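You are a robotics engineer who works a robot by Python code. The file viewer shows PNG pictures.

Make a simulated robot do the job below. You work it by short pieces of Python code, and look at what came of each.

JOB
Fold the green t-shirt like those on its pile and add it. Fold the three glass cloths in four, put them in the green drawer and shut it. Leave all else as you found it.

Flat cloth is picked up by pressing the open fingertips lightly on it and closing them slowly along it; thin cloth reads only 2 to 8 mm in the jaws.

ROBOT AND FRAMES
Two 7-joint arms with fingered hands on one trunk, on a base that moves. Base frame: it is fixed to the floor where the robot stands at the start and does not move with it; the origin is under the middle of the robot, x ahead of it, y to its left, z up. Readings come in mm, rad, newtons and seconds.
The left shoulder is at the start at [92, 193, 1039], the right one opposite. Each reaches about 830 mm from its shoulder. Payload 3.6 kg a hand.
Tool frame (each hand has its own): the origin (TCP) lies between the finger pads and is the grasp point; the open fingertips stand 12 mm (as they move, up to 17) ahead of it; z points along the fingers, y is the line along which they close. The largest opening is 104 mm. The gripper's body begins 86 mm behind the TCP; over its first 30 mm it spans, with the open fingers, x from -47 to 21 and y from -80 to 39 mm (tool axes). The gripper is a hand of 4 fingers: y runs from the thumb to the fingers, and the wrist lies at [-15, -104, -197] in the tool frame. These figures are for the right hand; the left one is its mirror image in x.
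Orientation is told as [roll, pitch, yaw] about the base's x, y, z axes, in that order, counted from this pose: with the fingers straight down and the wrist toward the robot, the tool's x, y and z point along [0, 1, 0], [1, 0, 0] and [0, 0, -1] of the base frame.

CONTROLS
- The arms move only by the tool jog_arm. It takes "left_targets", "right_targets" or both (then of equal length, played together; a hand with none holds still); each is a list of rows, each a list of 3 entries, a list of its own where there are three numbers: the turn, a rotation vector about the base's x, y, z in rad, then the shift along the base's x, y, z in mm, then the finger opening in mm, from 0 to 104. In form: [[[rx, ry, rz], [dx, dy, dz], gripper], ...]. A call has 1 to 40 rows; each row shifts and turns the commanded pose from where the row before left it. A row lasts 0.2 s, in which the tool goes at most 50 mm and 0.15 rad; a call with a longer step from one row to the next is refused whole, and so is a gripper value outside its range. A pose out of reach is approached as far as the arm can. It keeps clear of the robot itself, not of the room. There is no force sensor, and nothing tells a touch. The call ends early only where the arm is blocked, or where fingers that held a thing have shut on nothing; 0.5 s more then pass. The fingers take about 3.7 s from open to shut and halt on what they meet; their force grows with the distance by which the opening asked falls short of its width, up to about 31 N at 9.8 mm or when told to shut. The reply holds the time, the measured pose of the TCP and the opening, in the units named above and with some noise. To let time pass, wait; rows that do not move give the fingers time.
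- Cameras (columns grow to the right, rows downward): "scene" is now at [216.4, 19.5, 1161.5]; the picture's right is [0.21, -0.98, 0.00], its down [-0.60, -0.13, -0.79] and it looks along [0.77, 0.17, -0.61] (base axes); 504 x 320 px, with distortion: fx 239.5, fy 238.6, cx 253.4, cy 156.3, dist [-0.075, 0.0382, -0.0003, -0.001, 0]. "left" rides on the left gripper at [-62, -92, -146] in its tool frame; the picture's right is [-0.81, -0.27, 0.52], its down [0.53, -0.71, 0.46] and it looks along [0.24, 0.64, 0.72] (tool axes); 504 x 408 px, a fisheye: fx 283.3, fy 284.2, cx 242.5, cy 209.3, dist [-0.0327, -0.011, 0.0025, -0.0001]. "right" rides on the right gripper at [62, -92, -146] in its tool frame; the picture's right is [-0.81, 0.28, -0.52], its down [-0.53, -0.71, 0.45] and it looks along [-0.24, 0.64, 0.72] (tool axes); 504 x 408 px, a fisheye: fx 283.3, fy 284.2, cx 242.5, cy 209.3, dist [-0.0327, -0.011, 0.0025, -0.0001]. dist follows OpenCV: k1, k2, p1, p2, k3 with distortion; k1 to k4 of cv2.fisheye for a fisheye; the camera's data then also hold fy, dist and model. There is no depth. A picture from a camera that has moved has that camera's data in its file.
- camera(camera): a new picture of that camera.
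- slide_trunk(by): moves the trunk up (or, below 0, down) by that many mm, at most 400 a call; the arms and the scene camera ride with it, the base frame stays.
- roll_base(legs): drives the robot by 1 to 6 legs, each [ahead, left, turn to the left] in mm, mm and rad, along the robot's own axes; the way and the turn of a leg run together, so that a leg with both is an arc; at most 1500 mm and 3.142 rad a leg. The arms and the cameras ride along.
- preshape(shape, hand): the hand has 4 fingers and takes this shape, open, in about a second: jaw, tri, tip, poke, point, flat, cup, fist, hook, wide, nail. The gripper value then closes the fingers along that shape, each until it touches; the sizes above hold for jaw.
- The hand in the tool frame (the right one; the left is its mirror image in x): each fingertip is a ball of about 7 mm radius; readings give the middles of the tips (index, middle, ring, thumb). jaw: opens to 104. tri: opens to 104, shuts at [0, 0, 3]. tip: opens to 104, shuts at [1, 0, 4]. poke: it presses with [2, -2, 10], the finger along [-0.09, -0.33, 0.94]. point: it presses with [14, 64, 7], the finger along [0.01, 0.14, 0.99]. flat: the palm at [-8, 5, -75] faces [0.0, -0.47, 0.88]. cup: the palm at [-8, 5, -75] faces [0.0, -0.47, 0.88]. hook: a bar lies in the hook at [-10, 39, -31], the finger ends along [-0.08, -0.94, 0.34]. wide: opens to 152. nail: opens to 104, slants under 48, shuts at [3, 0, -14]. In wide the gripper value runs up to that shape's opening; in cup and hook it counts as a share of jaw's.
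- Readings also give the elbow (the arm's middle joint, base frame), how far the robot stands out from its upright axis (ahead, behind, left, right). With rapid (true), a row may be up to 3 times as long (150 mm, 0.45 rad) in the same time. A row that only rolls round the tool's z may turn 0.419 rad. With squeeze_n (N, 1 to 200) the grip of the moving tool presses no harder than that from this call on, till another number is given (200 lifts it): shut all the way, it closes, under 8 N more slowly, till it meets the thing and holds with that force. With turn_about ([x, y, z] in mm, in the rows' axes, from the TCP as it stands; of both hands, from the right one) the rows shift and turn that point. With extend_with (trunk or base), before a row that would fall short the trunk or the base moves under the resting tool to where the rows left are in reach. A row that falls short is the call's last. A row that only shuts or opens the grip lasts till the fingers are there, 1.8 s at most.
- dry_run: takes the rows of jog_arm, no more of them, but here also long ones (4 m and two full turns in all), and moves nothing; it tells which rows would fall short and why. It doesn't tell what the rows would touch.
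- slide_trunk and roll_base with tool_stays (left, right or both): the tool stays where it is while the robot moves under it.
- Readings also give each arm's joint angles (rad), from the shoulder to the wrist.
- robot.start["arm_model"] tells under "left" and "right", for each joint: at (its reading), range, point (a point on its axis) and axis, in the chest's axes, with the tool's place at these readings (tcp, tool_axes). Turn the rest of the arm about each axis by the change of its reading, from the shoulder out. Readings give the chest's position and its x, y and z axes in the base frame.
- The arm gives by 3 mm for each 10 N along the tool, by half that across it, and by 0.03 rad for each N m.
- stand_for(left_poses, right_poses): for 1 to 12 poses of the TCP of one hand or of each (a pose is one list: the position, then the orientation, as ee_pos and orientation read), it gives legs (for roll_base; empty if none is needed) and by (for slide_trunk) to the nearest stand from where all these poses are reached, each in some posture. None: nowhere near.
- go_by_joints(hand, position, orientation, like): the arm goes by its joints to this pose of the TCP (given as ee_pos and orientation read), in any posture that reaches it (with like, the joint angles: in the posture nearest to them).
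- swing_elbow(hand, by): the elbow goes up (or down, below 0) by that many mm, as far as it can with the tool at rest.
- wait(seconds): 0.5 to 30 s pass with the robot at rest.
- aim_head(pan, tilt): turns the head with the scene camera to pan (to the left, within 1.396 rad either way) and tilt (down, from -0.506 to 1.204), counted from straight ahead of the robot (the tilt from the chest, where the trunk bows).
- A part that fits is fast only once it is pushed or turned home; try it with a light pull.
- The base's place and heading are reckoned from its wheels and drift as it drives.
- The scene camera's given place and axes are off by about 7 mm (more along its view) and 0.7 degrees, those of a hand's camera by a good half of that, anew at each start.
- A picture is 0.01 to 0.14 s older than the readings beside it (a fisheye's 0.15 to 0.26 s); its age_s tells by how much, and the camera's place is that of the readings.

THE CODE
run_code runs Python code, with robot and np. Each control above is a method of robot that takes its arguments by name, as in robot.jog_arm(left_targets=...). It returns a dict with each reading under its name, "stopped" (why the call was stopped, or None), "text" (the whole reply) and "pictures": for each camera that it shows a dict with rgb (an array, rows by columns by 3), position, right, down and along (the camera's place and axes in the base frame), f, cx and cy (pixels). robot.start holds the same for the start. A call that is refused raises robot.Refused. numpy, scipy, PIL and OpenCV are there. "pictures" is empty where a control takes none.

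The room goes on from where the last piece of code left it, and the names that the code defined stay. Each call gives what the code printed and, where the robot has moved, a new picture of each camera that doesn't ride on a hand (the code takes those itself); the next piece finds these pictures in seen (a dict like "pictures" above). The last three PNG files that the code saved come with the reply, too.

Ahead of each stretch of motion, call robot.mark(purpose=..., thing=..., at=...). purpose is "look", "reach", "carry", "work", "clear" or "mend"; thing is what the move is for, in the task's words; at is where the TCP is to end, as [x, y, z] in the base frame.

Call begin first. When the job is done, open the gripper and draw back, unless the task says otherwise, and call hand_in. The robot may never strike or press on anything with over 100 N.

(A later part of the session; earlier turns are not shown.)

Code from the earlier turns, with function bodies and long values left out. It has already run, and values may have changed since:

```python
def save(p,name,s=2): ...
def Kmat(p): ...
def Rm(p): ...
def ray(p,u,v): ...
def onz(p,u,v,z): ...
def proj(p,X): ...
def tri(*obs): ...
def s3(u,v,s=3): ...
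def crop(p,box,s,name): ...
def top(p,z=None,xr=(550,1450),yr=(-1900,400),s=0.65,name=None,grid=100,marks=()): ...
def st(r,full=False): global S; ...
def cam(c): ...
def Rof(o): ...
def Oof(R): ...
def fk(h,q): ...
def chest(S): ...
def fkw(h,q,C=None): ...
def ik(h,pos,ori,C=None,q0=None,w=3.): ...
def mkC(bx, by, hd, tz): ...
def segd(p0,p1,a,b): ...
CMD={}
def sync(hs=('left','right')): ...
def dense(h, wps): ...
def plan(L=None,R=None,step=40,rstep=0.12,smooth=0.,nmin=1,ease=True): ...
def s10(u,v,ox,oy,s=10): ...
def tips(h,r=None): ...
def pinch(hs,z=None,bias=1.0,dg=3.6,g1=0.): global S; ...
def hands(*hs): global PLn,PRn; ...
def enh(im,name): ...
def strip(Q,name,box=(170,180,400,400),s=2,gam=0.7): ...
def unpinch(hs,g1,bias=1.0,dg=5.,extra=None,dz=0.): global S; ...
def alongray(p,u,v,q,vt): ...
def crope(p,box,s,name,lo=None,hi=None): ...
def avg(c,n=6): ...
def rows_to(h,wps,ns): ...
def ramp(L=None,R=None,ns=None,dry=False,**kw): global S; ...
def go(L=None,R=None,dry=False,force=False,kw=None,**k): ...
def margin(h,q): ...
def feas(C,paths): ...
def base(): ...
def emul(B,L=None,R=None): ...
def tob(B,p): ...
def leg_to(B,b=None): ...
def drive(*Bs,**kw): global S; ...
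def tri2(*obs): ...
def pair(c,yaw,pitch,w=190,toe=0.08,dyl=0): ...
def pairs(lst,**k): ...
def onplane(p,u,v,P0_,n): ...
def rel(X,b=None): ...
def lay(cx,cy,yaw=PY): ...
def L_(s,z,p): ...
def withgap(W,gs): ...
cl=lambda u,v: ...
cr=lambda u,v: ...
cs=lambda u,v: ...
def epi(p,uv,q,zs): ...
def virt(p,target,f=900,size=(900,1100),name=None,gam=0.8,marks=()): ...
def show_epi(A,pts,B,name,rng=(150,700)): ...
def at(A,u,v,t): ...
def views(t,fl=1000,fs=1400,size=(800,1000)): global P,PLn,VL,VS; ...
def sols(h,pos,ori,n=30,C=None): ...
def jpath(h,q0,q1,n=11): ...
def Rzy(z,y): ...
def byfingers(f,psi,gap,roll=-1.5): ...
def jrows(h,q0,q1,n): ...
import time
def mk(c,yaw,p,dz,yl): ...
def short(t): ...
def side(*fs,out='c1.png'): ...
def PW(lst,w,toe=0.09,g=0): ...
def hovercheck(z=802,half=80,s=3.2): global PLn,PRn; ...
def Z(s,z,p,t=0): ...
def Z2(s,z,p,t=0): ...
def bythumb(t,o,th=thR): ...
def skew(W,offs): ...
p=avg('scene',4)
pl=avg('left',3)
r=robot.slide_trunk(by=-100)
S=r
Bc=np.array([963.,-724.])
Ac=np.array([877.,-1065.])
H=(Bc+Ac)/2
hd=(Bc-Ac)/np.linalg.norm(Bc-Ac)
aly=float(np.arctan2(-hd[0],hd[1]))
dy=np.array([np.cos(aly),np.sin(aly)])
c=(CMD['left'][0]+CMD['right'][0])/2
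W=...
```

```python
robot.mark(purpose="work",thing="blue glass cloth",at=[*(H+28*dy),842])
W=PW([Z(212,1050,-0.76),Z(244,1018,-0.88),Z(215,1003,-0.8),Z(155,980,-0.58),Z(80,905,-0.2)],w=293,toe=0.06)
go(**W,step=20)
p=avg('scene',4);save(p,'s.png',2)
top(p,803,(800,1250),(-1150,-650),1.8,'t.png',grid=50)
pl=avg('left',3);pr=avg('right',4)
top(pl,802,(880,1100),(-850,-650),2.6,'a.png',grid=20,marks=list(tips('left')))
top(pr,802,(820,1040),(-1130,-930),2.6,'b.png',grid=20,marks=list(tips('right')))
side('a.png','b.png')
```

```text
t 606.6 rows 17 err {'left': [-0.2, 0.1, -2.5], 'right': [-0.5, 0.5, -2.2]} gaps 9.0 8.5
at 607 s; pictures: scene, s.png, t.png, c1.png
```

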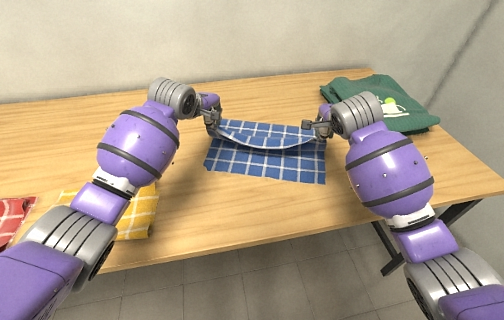

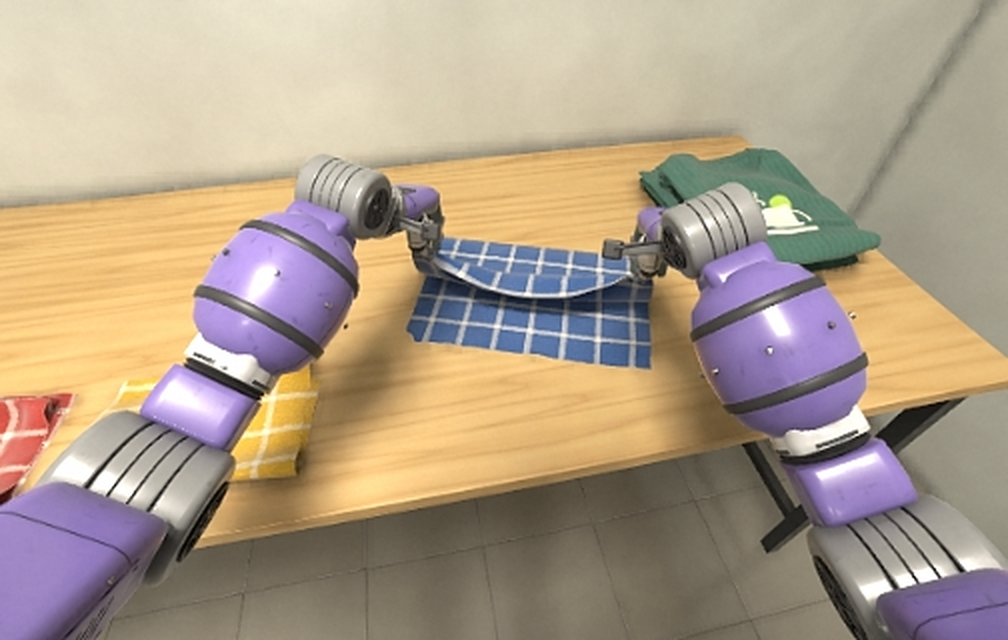

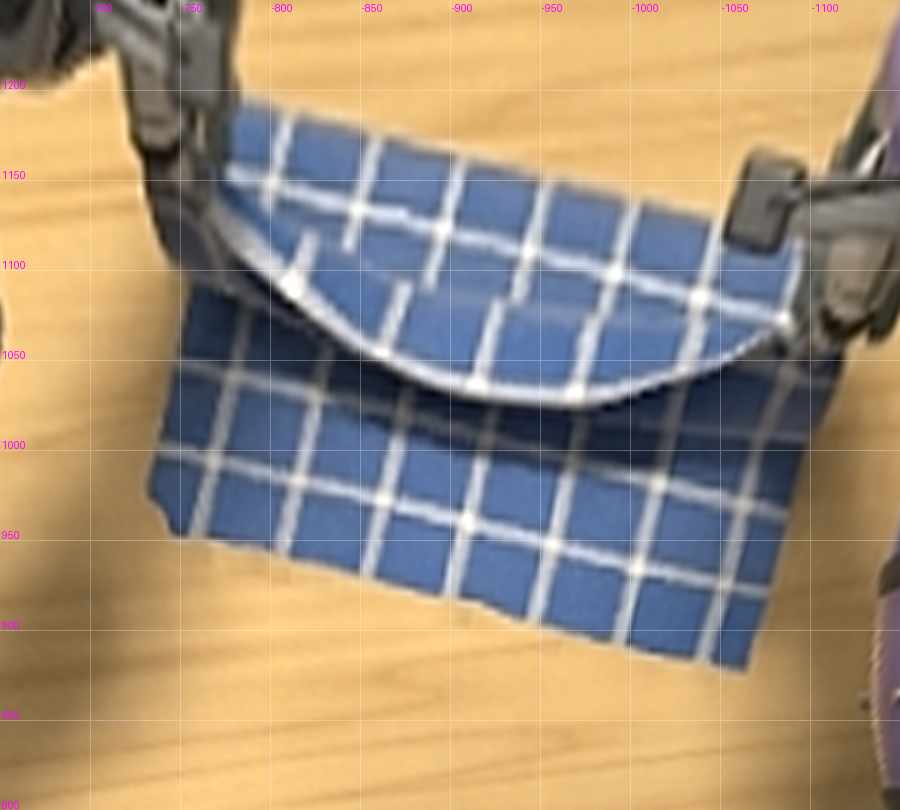

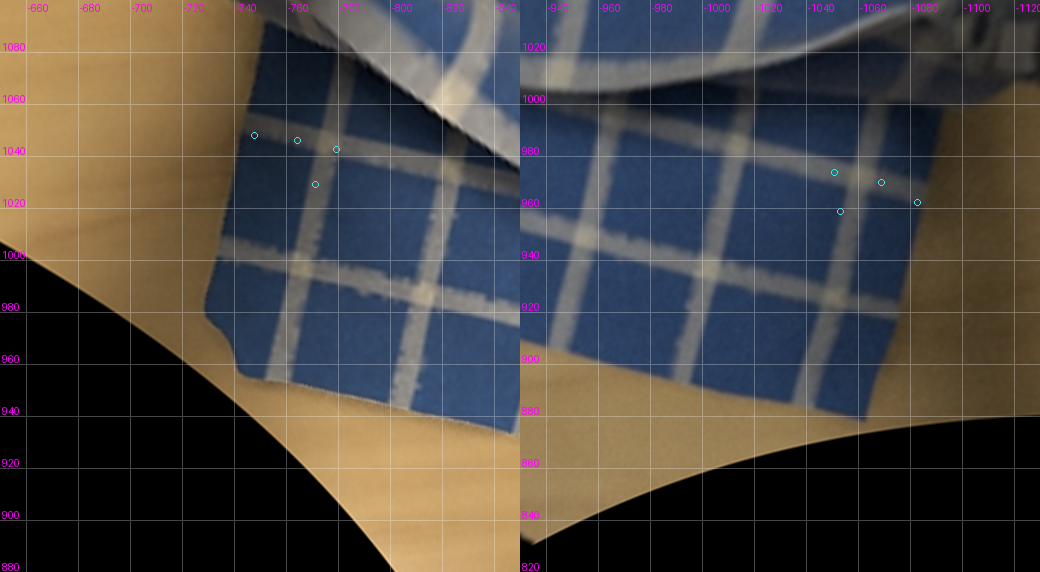

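```python
W=PW([Z(56,866,-0.02,-3),Z(42,838,0.12,-3)],w=296,toe=0.05)
go(**W,step=16)
robot.mark(purpose="clear",thing="blue glass cloth",at=[*(H+30*dy),900])
l0,r0=CMD['left'][0].copy(),CMD['right'][0].copy();bk=np.array([*(-dy),0])
ramp(L=[(l0+bk*8,CMD['left'][1],30),(l0+bk*18+[0,0,22],CMD['left'][1],46)],R=[(r0+bk*8,CMD['right'][1],30),(r0+bk*18+[0,0,22],CMD['right'][1],46)],ns=[5,3])
p=avg('scene',4);save(p,'s.png',2)
top(p,803,(800,1250),(-1150,-650),1.8,'t.png',grid=50)
hovercheck(z=805,half=90,s=3)
```

```text
t 608.5 rows 6 err {'left': [-0.2, 0.2, -2.8], 'right': [-0.5, 0.7, -2.7]} gaps 9.0 8.5
t 611.1 None [('left', 44.5, [978.1, -759.8, 857.6]), ('right', 45.0, [906.0, -1046.4, 857.1])]
at 611 s; pictures: scene, s.png, t.png, c1.png
```

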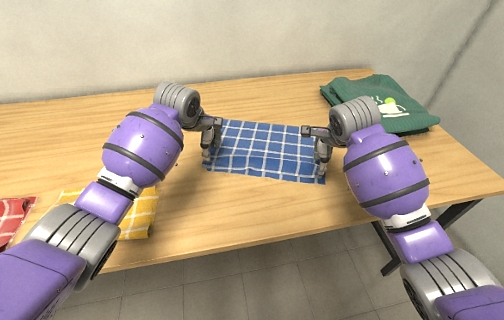

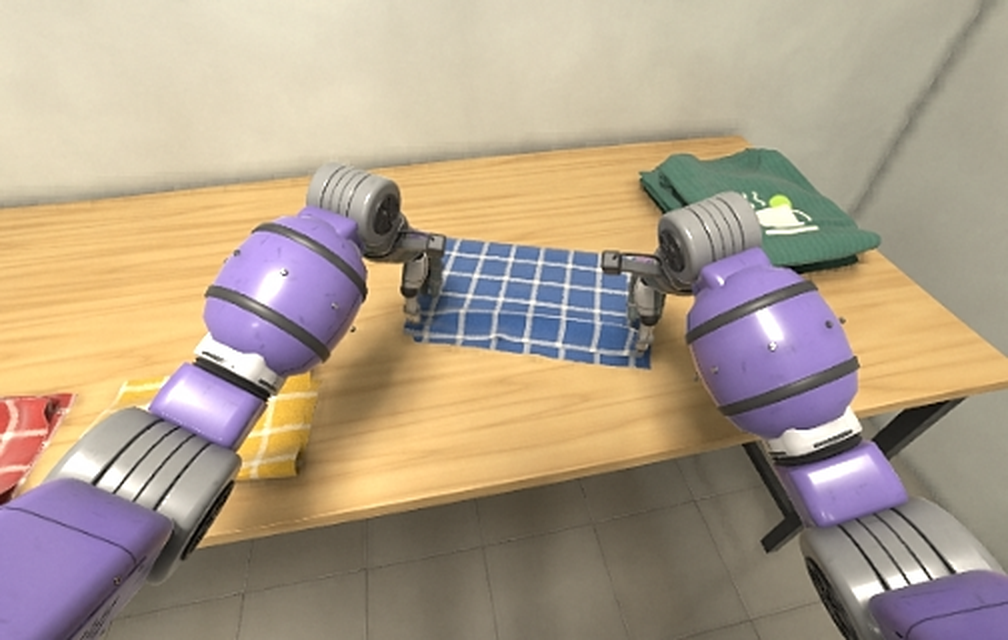

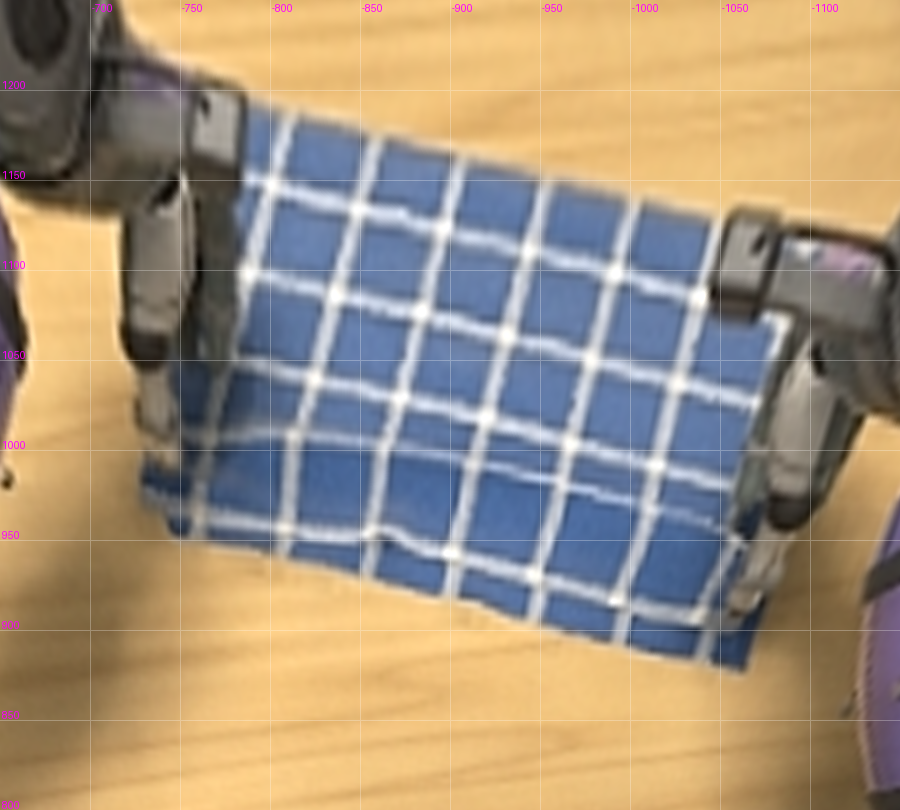

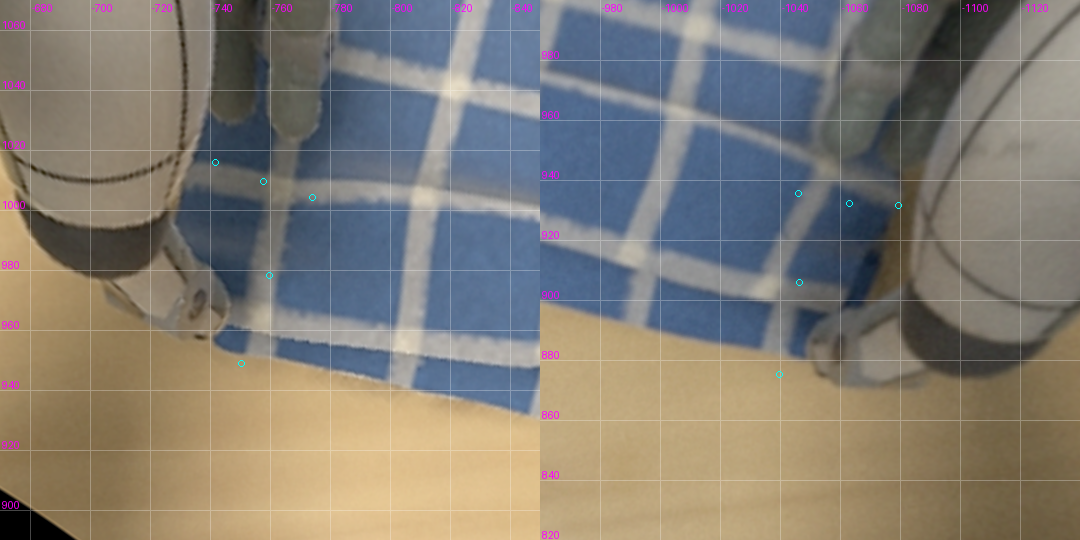

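```python
print(onz(p,325,184,802))
Ac=np.array([877.,-1065.]); ya_=aly-np.pi/2; out=np.array([np.cos(ya_),np.sin(ya_)])
ec=Ac+dy*122
c=ec-out*22
W=withgap(pairs([((*c,900),ya_,0.025),((*c,810),ya_,0.025)],w=172,toe=0.08),[50,50]); print(W)
for B in ([500,-720,-0.6],[480,-720,-0.6],[480,-760,-0.55],[470,-780,-0.45],[480,-680,-0.6]):
    print(B,emul(B,**W))
```

```text
[  877.68767996 -1065.02691081   802.        ]
{'L': [(array([ 1084.06476486, -1094.53274715,   900.        ]), [0, 0.025, -1.897843952486859], 50), (array([ 1084.06476486, -1094.53274715,   810.        ]), [0, 0.025, -1.897843952486859], 50)], 'R': [(array([  917.28692102, -1052.47147276,   900.        ]), [0, 0.025, -1.737843952486859], 50), (array([  917.28692102, -1052.47147276,   810.        ]), [0, 0.025, -1.737843952486859], 50)]}
Traceback (most recent call last):
  File "code211", line 8, in <module>
    print(B,emul(B,**W))
            ~~~~^^^^^^^
  File "code44", line 9, in emul
    for pos,o in W:
        ^^^^^
ValueError: too many values to unpack (expected 2)
at 611 s; pictures: none, as the robot has not moved
```

```python
W2={k:[(a,b) for a,b,_ in v] for k,v in W.items()}
for B in ([500,-720,-0.6],[480,-720,-0.6],[480,-760,-0.55],[470,-780,-0.45],[480,-680,-0.6],[490,-760,-0.65]):
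    print(B,emul(B,**W2))
```

```text
[500, -720, -0.6] left hand would fall short: row 1, 2 (row 1: the arm is stretched; short by 25.0 mm and 0.227 rad; the last pose is in reach with the trunk moved by -150.0 mm; with extend_with the robot looks for a place from which the rows are in reach)
[480, -720, -0.6] left hand would fall short: row 1, 2 (row 1: the arm is stretched; short by 35.0 mm and 0.314 rad; the last pose is in reach with the trunk moved by -200.0 mm; with extend_with the robot looks for a place from which the rows are in reach)
[480, -760, -0.55] left hand would fall short: row 1, 2 (row 1: the arm is stretched; short by 23.0 mm and 0.227 rad; the last pose is in reach with the trunk moved by -150.0 mm; with extend_with the robot looks for a place from which the rows are in reach) | right hand would fall short: row 1 (row 1: joint 2, 6 at its end (1 is at the shoulder); short by 8.0 mm and 0.052 rad; another posture of the arm reaches the last pose; with extend_with the robot looks for a place from which the rows are in reach)
[470, -780, -0.45] left hand would fall short: row 1, 2 (row 1: the arm is stretched; short by 42.0 mm and 0.349 rad; the last pose is in reach with the trunk moved by -200.0 mm; with extend_with the robot looks for a place from which the rows are in reach) | right hand would fall short: row 1 (row 1: the arm would meet the robot's body; short by 9.0 mm and 0.07 rad; another posture of the arm reaches the last pose; with extend_with the robot looks for a place from which the rows are in reach)
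[480, -680, -0.6] left hand would fall short: row 1, 2 (row 1: the arm is stretched; short by 63.0 mm and 0.419 rad; no clear posture reaches the last pose from here; it does with the base 100.0 mm ahead and 0.0 to the left and the trunk moved by -150.0; with extend_with the robot looks for a place from which the rows are in reach)
[490, -760, -0.65] left hand would fall short: row 2 (row 2: the arm is stretched; short by 84.0 mm and 0.017 rad; the last pose is in reach with the trunk moved by -50.0 mm; with extend_with the robot looks for a place from which the rows are in reach) | right hand would fall short: row 1 (row 1: the arm would meet the robot's body; short by 15.0 mm and 0.07 rad; the last pose is in reach with the trunk moved by -100.0 mm; with extend_with the robot looks for a place from which the rows are in reach)
at 611 s; pictures: scene
```

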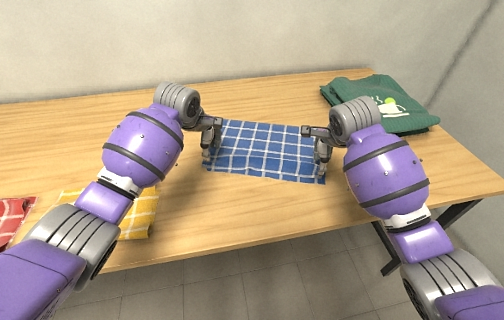

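```python
pL=np.array([1084.,-1094.5]);pR=np.array([917.,-1052.5])
def tst(B,yl,yr,pt=0.025):
    b=base();a=b[2]-B[2]
    L=[((*pL,880),[0,pt,yl]),((*pL,810),[0,pt,yl])];R=[((*pR,880),[0,pt,yr]),((*pR,810),[0,pt,yr])]
    t=emul(B,L=L,R=R)
    import re
    t=re.sub(r'; with extend_with[^)]*','',t)
    print(B,yl,yr,t)
for B in ([505,-760,-0.6],[505,-750,-0.7],[505,-780,-0.7],[505,-740,-0.65]):
    for yl,yr in((-1.82,-1.74),(-1.7,-1.65)):
        tst(B,yl,yr)
print(robot.stand_for(left_poses=[[*pL,810,0,0.025,-1.82]],right_poses=[[*pR,810,0,0.025,-1.74]])['text'])
```

```text
[505, -760, -0.6] -1.82 -1.74 left hand would fall short: row 2 (row 2: the arm is stretched; short by 54.0 mm and 0.0 rad; the last pose is in reach with the trunk moved by -50.0 mm)
[505, -760, -0.6] -1.7 -1.65 left hand would fall short: row 2 (row 2: the arm is stretched; short by 12.0 mm and 0.0 rad; the last pose is in reach with the trunk moved by -150.0 mm)
[505, -750, -0.7] -1.82 -1.74 left hand would fall short: row 2 (row 2: the arm is stretched; short by 6.0 mm and 0.0 rad; the last pose is in reach with the trunk moved by -150.0 mm)
[505, -750, -0.7] -1.7 -1.65 every row is in reach
[505, -780, -0.7] -1.82 -1.74 right hand would fall short: row 1 (row 1: the arm would meet the robot's body; short by 22.0 mm and 0.087 rad; the last pose is in reach with the trunk moved by -100.0 mm)
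[505, -780, -0.7] -1.7 -1.65 every row is in reach
[505, -740, -0.65] -1.82 -1.74 left hand would fall short: row 2 (row 2: the arm is stretched; short by 59.0 mm and 0.0 rad; the last pose is in reach with the trunk moved by -50.0 mm)
[505, -740, -0.65] -1.7 -1.65 left hand would fall short: row 2 (row 2: the arm is stretched; short by 23.0 mm and 0.0 rad; the last pose is in reach with the trunk moved by -150.0 mm)
legs: [[300.0, -150.0, 0.0]]
by: -100.0
at 611 s; pictures: scene
```

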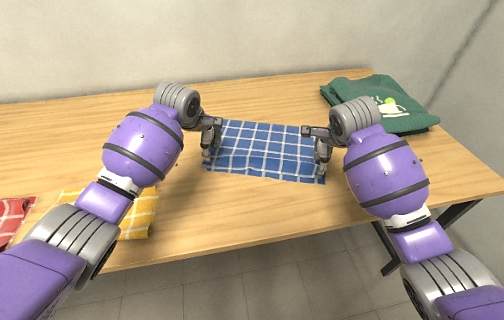

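```python
for B in ([500,-765,-0.74],[490,-755,-0.74],[490,-775,-0.74],[510,-775,-0.74],[500,-755,-0.8],[488,-748,-0.8],[500,-770,-0.8]):
    tst(B,-1.76,-1.68)
```

```text
[500, -765, -0.74] -1.76 -1.68 every row is in reach
[490, -755, -0.74] -1.76 -1.68 every row is in reach
[490, -775, -0.74] -1.76 -1.68 every row is in reach
[510, -775, -0.74] -1.76 -1.68 every row is in reach
[500, -755, -0.8] -1.76 -1.68 every row is in reach
[488, -748, -0.8] -1.76 -1.68 every row is in reach
[500, -770, -0.8] -1.76 -1.68 every row is in reach
at 611 s; pictures: scene
```

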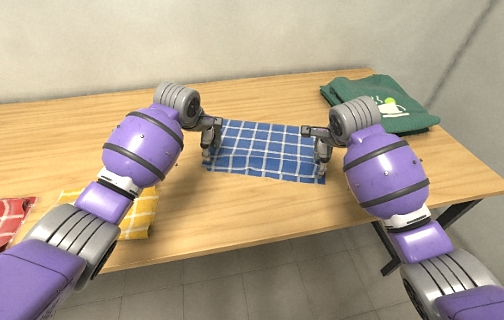

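```python
B=np.array([492,-762,-0.77]); b=base(); a=b[2]-B[2]; Rz=np.array([[np.cos(a),-np.sin(a)],[np.sin(a),np.cos(a)]])
def pre(P): return Rz@(np.array(P)-B[:2])+b[:2]
qL,qR=pre(pL),pre(pR); print(qL,qR)
robot.mark(purpose="reach",thing="blue glass cloth",at=[1000,-1073,810])
l0,r0=CMD['left'][0].copy(),CMD['right'][0].copy()
go(L=[((*(0.7*l0[:2]+0.3*qL),888),[0,0.08,-0.5],48),((*qL,885),[0,0.025,-1.76+a],50)],R=[((*(0.7*r0[:2]+0.3*qR),888),[0,0.08,-0.4],48),((*qR,885),[0,0.025,-1.68+a],50)],step=30)
st(S)
```

```text
[1003.28441855 -706.91450562] [ 847.53074449 -780.35695259]
t 614.5 rows 11 err {'left': [-0.2, -0.2, -2.2], 'right': [0.1, 0.6, -2.5]} gaps 48.5 49.0
t 614.5 stopped None
left [1003.1, -707.1, 882.8] [0.002, 0.024, -1.066] gap 48.5 q [1.456, 0.358, -0.559, 0.85, 1.127, -1.297, -0.874] elb [683.0, -566.0, 1065.0]
right [847.6, -779.8, 882.5] [0.005, 0.026, -0.993] gap 49.0 q [1.115, -0.408, -0.719, 1.222, -0.487, -2.007, 1.496] elb [581.0, -897.0, 997.0]
base [334.7, -825.3, -0.083] out [720.0, 260.0, 370.0, 260.0] chest [376.2, -829.1, 1209.4] [0.9012, -0.0742, -0.4271] trunk [-432.0, 104.0]
at 615 s; pictures: scene
```

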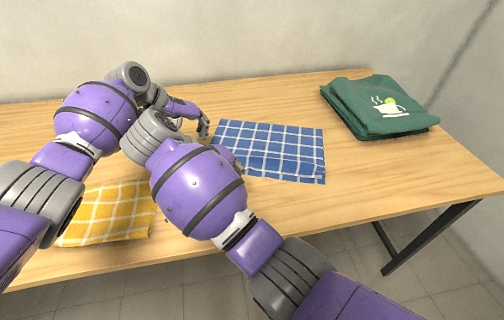

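```python
drive(B)
go(L=[((*pL,832),[0,0.025,-1.76],50)],R=[((*pR,832),[0,0.025,-1.68],50)],step=22)
hovercheck(z=803,half=80,s=3.3)
print(tips('left'),tips('right'))
p=avg('scene',2);save(p,'s.png',2)
```

```text
t 617.6 stopped None base [487.9, -765.6, -0.764] [1081.9, -1095.9, 883.1] [915.2, -1054.0, 882.7] gaps 48.5 49.0
t 618.9 rows 4 err {'left': [-0.2, -0.2, -0.4], 'right': [0.4, -0.4, -0.1]} gaps 48.5 49.0
[[ 1072.2 -1124.8   826.7]
 [ 1089.  -1128.    826.6]
 [ 1105.1 -1131.3   830.3]
 [ 1090.2 -1062.7   830.1]] [[  919.6 -1084.9   827.2]
 [  903.7 -1083.8   826.6]
 [  887.3 -1081.3   831.3]
 [  919.9 -1020.9   830. ]]
at 619 s; pictures: scene, c1.png, s.png
```

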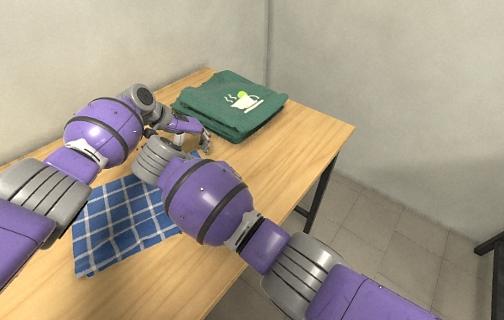

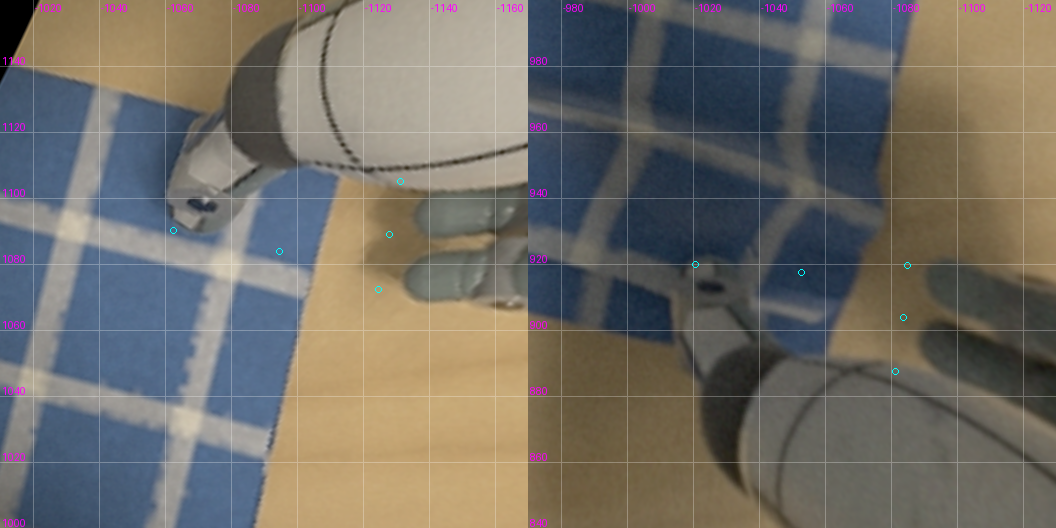

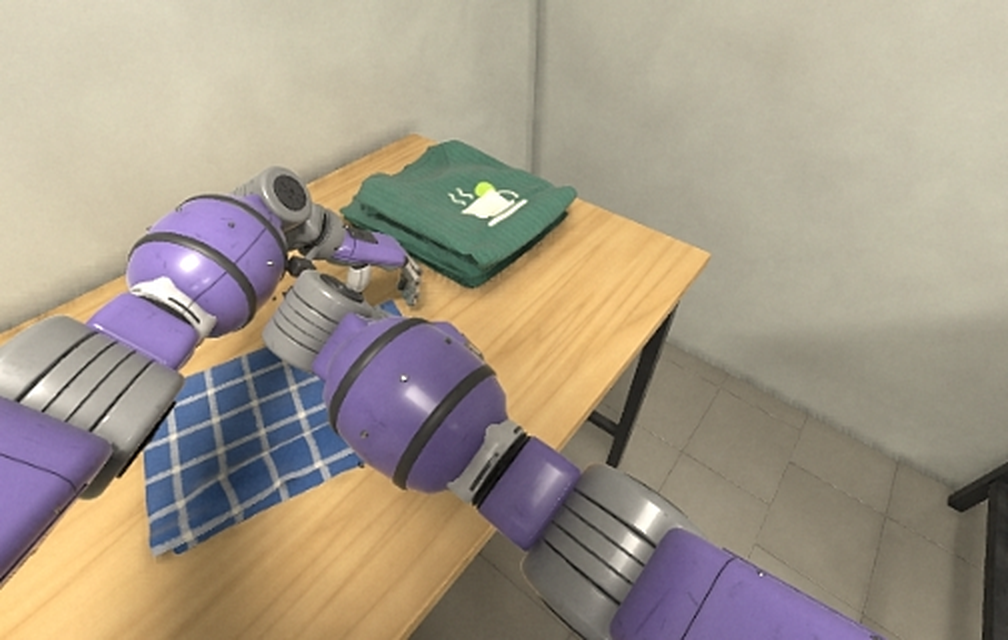

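```python
pL2=pL+dy*8+hd*10; pR2=pR+dy*11+hd*8
ramp(L=[((*pL2,820),[0,0.025,-1.77],50),((*pL2,810.5),[0,0.025,-1.77],50)],R=[((*pR2,820),[0,0.025,-1.68],50),((*pR2,810.5),[0,0.025,-1.68],50)],ns=[2,2])
hovercheck(z=803,half=80,s=3.3)
```

```text
t 620.2 None [('left', 49.0, [1094.3, -1087.5, 812.6]), ('right', 49.2, [930.3, -1047.9, 812.5])]
at 620 s; pictures: scene, c1.png
```

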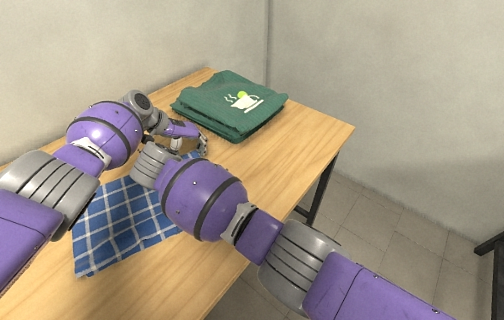

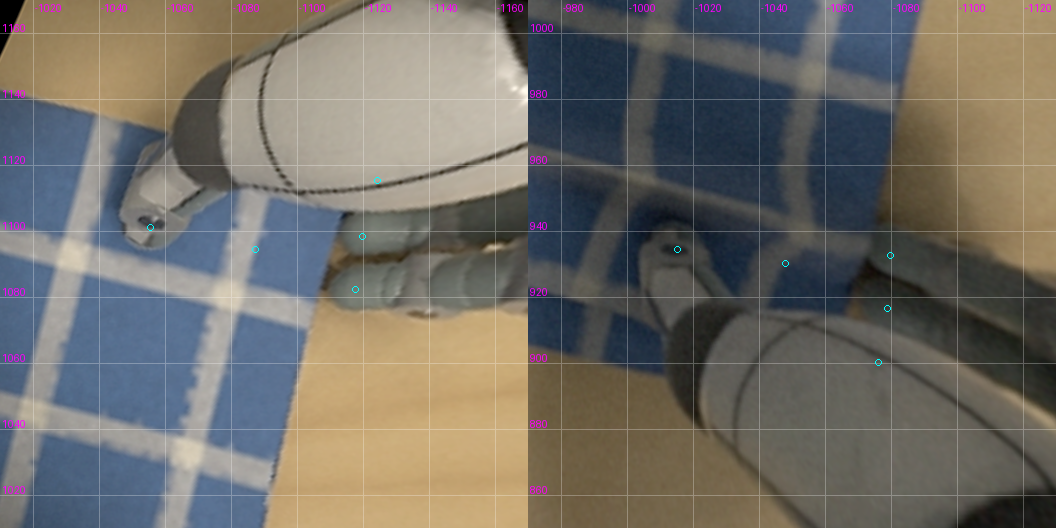

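```python
import linecache
pinch(['left','right'],z=809.5,bias=-1,dg=3.6)
hovercheck(z=806,half=80,s=3.3)
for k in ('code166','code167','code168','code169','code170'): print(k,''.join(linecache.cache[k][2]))
```

```text
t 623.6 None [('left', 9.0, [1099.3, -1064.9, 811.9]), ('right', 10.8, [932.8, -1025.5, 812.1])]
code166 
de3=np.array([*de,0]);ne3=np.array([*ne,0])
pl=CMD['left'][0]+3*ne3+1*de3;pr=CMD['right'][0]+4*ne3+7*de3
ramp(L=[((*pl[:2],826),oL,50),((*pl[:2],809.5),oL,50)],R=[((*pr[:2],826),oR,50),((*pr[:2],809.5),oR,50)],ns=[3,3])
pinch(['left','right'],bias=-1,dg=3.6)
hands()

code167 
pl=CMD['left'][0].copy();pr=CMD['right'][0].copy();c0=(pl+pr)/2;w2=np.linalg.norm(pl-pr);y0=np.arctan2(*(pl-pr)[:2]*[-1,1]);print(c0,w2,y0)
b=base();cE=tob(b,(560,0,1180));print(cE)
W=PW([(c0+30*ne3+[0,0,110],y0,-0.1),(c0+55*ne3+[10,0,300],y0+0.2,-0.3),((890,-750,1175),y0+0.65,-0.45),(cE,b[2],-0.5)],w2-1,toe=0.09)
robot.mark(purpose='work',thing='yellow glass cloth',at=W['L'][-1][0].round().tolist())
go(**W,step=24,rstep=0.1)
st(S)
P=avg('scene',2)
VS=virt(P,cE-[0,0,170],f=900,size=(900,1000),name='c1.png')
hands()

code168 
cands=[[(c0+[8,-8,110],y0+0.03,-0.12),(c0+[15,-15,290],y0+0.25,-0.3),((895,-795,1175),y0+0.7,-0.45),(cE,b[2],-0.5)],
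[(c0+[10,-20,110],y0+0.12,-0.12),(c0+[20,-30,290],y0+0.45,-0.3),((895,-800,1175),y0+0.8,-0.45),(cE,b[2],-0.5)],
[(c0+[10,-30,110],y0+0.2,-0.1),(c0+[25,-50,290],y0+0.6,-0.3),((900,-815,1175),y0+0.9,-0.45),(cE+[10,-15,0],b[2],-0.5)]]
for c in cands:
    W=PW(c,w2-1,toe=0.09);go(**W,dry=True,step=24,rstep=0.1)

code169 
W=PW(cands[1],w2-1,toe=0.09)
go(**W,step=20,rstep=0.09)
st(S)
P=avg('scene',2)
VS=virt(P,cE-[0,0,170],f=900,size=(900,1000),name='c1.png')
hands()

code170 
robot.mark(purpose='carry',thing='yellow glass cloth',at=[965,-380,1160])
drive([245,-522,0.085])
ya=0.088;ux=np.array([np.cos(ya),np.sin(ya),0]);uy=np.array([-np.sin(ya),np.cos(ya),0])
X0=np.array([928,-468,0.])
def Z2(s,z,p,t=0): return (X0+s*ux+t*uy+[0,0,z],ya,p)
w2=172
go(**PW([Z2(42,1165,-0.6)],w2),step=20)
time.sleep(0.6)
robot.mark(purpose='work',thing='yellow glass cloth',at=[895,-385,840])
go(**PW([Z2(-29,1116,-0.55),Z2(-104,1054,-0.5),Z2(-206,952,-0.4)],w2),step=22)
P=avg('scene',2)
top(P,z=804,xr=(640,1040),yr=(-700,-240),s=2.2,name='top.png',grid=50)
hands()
at 624 s; pictures: scene, c1.png
```

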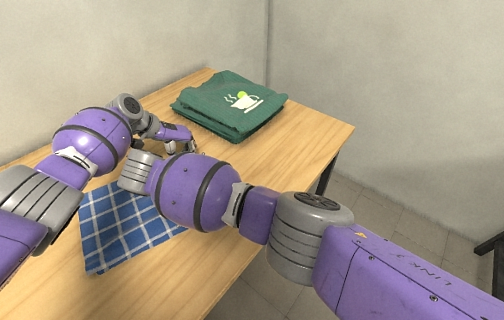

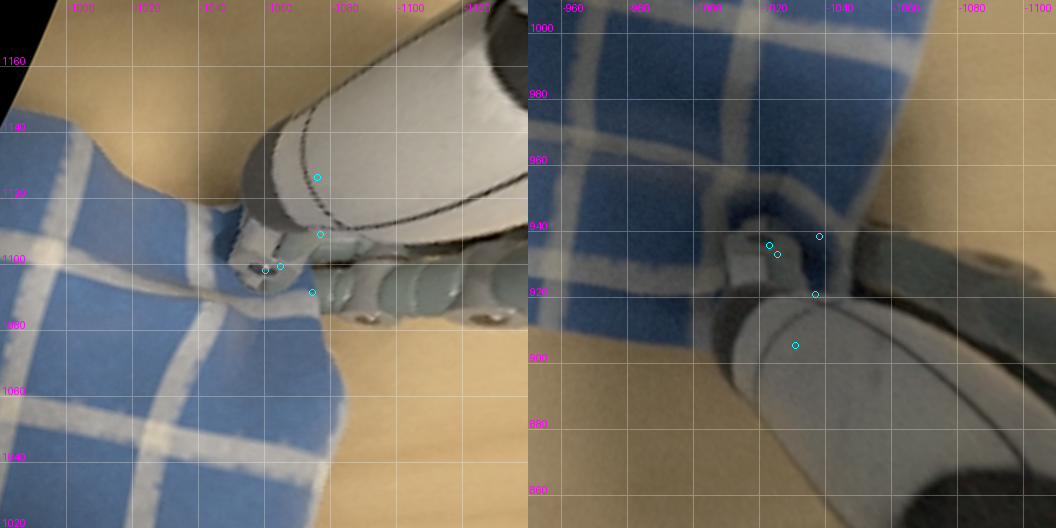

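```python
pl=CMD['left'][0].copy();pr=CMD['right'][0].copy();c0=(pl+pr)/2;w2=np.linalg.norm(pl-pr);y0=np.arctan2(*(pl-pr)[:2]*[-1,1]);print(c0,w2,y0)
b=base();cE=tob(b,(570,30,1180));print(cE)
cand=[(c0+[0,-3,30],y0+0.03,-0.02),(c0+[0,-15,110],y0+0.14,-0.12),(c0+[-10,-25,290],y0+0.45,-0.3),((965,-1095,1175),y0+0.78,-0.45),(cE,b[2],-0.5)]
W=PW(cand,w2,toe=0.07)
go(**W,dry=True,step=20,rstep=0.09)
```

```text
[ 1015.51710875 -1043.90600785   809.5       ] 171.32051945960922 -1.8043618189493456
[  920.63694227 -1138.17246792  1180.        ]
rows 25 every row is in reach
left fingertips at the last pose, as now bent (base frame): [[983.0, -1088.0, 1182.0], [995.0, -1076.0, 1181.0], [1005.0, -1062.0, 1181.0], [977.0, -1075.0, 1177.0]]
right fingertips at the last pose, as now bent (base frame): [[875.0, -1204.0, 1182.0], [864.0, -1217.0, 1182.0], [850.0, -1227.0, 1183.0], [861.0, -1198.0, 1177.0]]
at 624 s; pictures: scene
```

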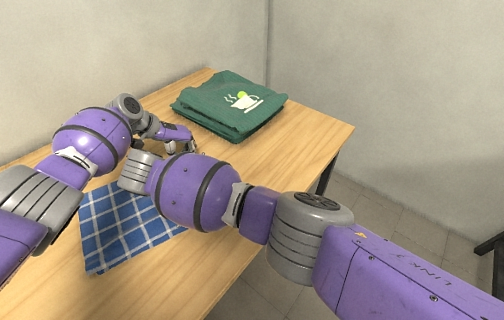

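```python
robot.mark(purpose="work",thing="blue glass cloth",at=cE.round().tolist())
go(**W,step=20,rstep=0.09)
st(S)
P=avg('scene',2)
VS=virt(P,cE-[0,0,170],f=900,size=(900,1000),name='s.png')
hands()
```

```text
t 629.2 rows 25 err {'left': [0.4, 0.2, -0.8], 'right': [0.3, 0.1, -1.1]} gaps 8.2 9.8
t 629.2 stopped None
left [980.3, -1076.1, 1179.2] [-0.004, -0.499, -0.838] gap 8.2 q [1.566, 0.567, -0.642, 2.126, 0.485, -1.679, 0.785] elb [956.0, -736.0, 1104.0]
right [861.7, -1199.9, 1178.9] [-0.003, -0.497, -0.695] gap 9.8 q [2.398, 0.66, -1.669, 2.066, 0.771, -1.333, 1.478] elb [459.0, -1237.0, 1298.0]
base [488.3, -765.5, -0.764] out [610.0, 260.0, 420.0, 420.0] chest [519.6, -794.1, 1209.5] [0.6511, -0.6276, -0.4267] trunk [-432.0, 104.0]
at 631 s; pictures: scene, s.png, left.png, right.png
```

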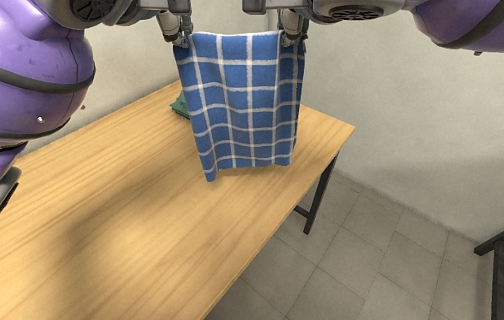

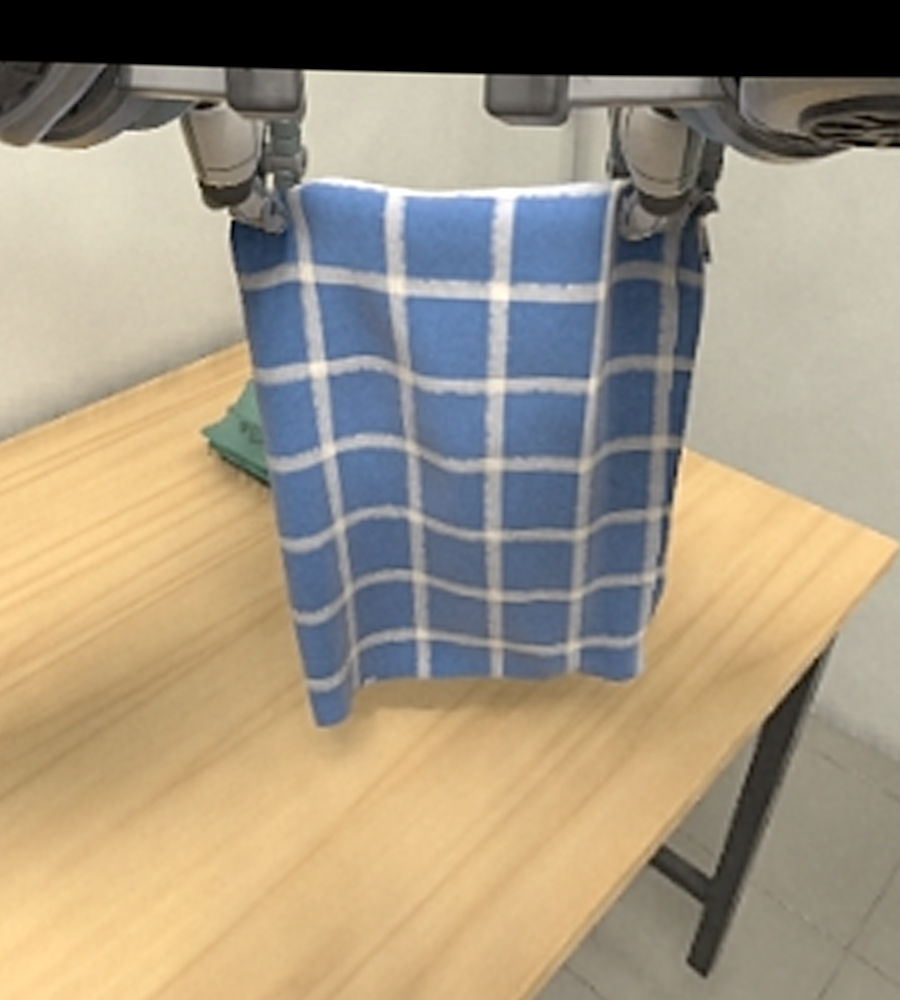

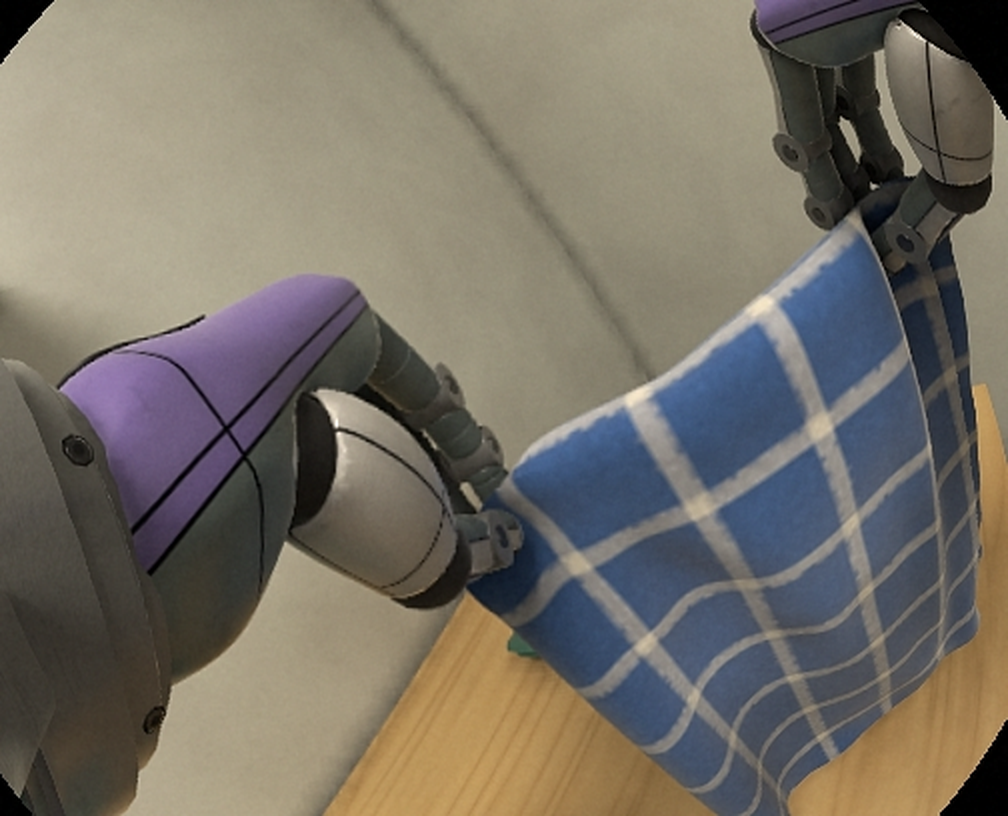

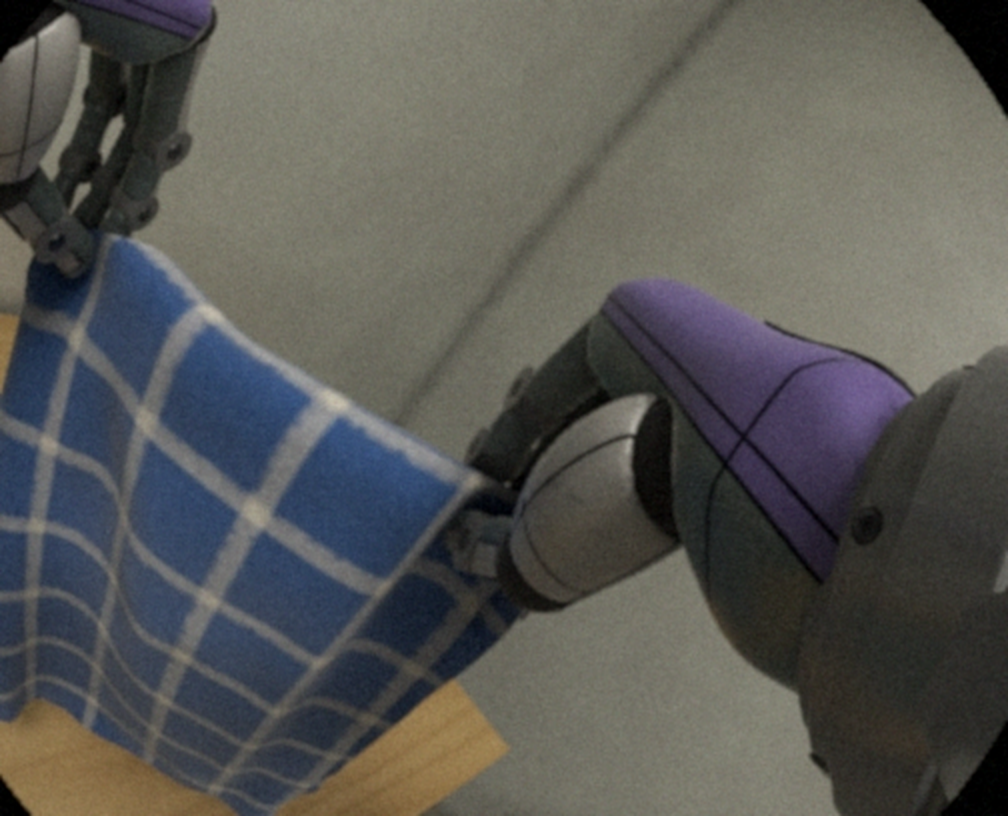

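```python
robot.mark(purpose='carry',thing='blue glass cloth',at=[1065,-785,1160])
drive([270,-852,0.088])
X0=np.array([955,-800,0.])
W1=PW([Z2(110,1160,-0.65)],w2+1,toe=0.08)
go(**W1,step=22)
time.sleep(0.6)
robot.mark(purpose='work',thing='blue glass cloth',at=[912,-804,842])
go(**PW([Z2(78,1108,-0.62),Z2(5,1066,-0.56),Z2(-108,1048,-0.5)],w2+1,toe=0.08),step=20)
P=avg('scene',3)
top(P,z=804,xr=(700,1100),yr=(-1030,-570),s=2.2,name='t.png',grid=50)
hands()
```

```text
t 633.4 stopped None base [267.1, -846.3, 0.07] [831.8, -690.1, 1178.7] [844.3, -861.5, 1178.9] gaps 8.2 9.5
t 636.8 rows 12 err {'left': [-1.0, -0.1, 0.1], 'right': [-1.6, -0.2, 0.2]} gaps 8.2 9.5
t 641.4 rows 14 err {'left': [-0.8, -0.1, 0.5], 'right': [0.1, -0.3, 0.2]} gaps 8.2 9.5
at 642 s; pictures: scene, t.png, left.png, right.png
```

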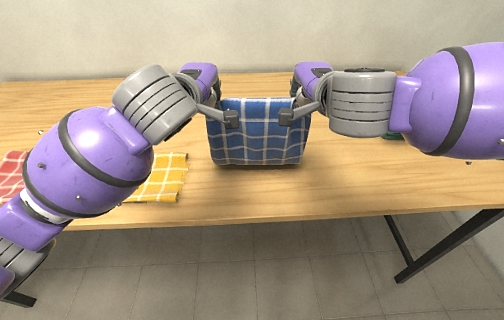

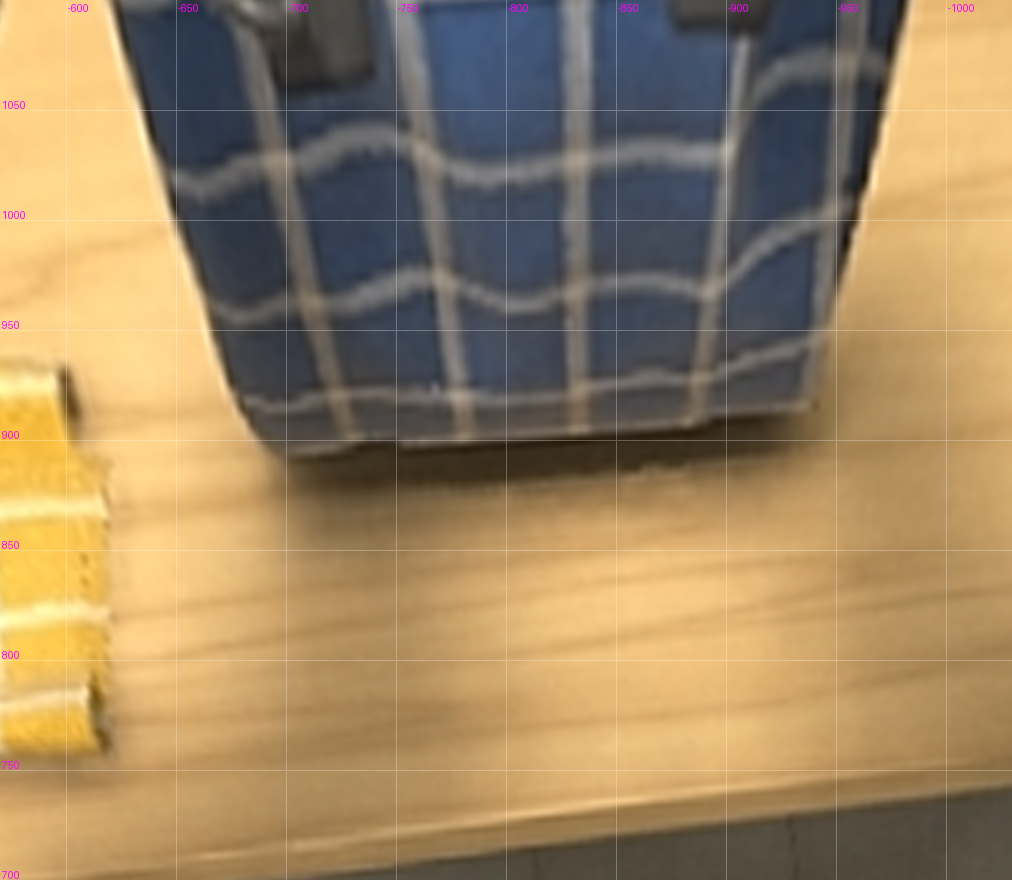

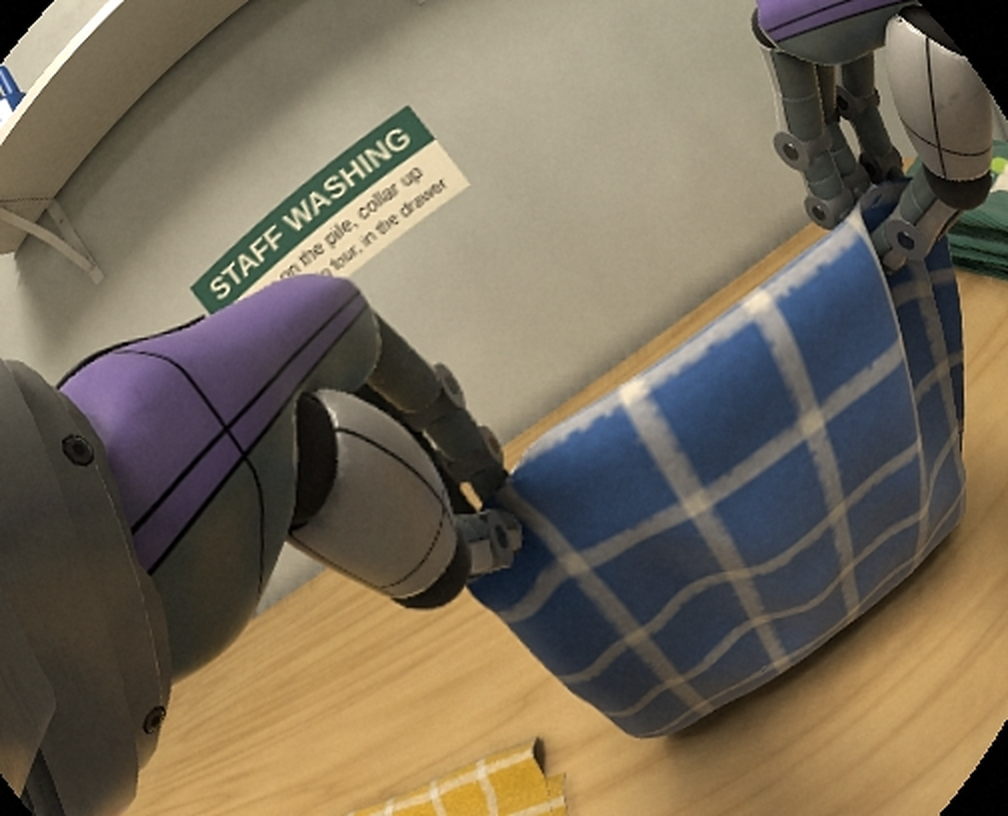

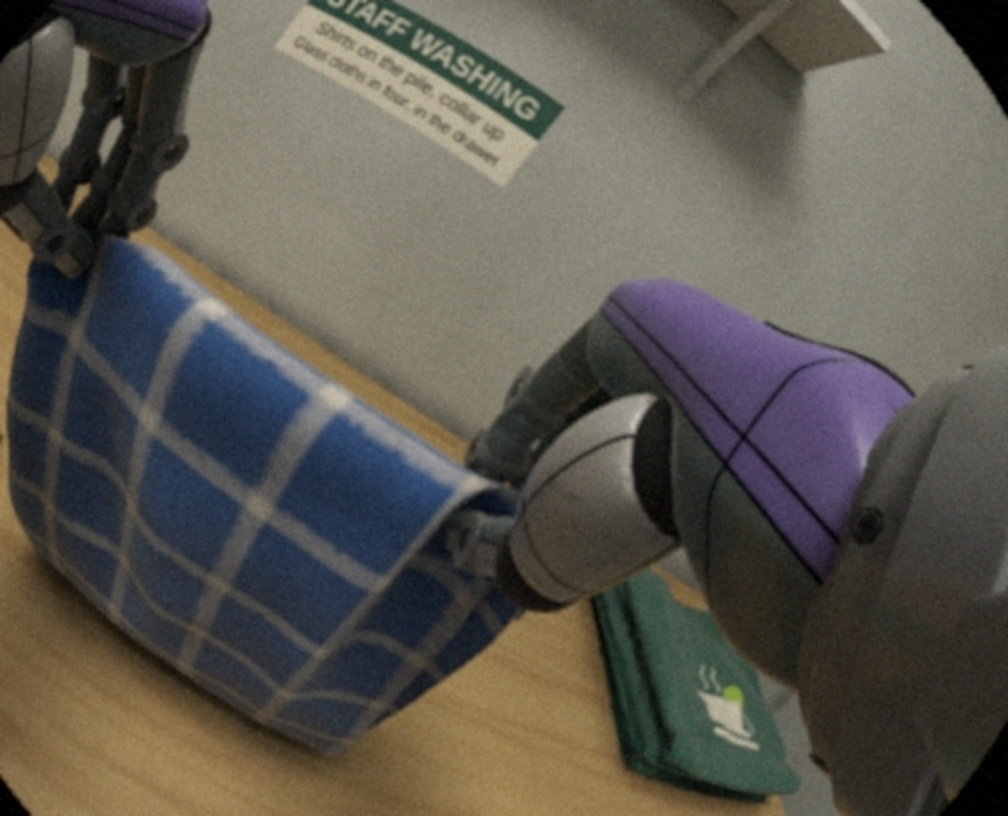

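```python
go(**PW([Z2(-160,995,-0.45),Z2(-206,945,-0.4)],w2+1,toe=0.08),step=22)
P=avg('scene',3)
top(P,z=804,xr=(700,1100),yr=(-1030,-570),s=2.2,name='t.png',grid=50)
PL_=avg('left',3);PR_=avg('right',4)
top(PL_,z=805,xr=(780,1060),yr=(-960,-640),s=1.8,name='a.png',grid=20)
top(PR_,z=805,xr=(780,1060),yr=(-960,-640),s=1.8,name='b.png',grid=20)
side('a.png','b.png')
```

```text
t 643.5 rows 8 err {'left': [-1.1, -0.4, 0.8], 'right': [-0.7, -0.3, 0.4]} gaps 8.2 9.5
at 644 s; pictures: scene, t.png, c1.png
```

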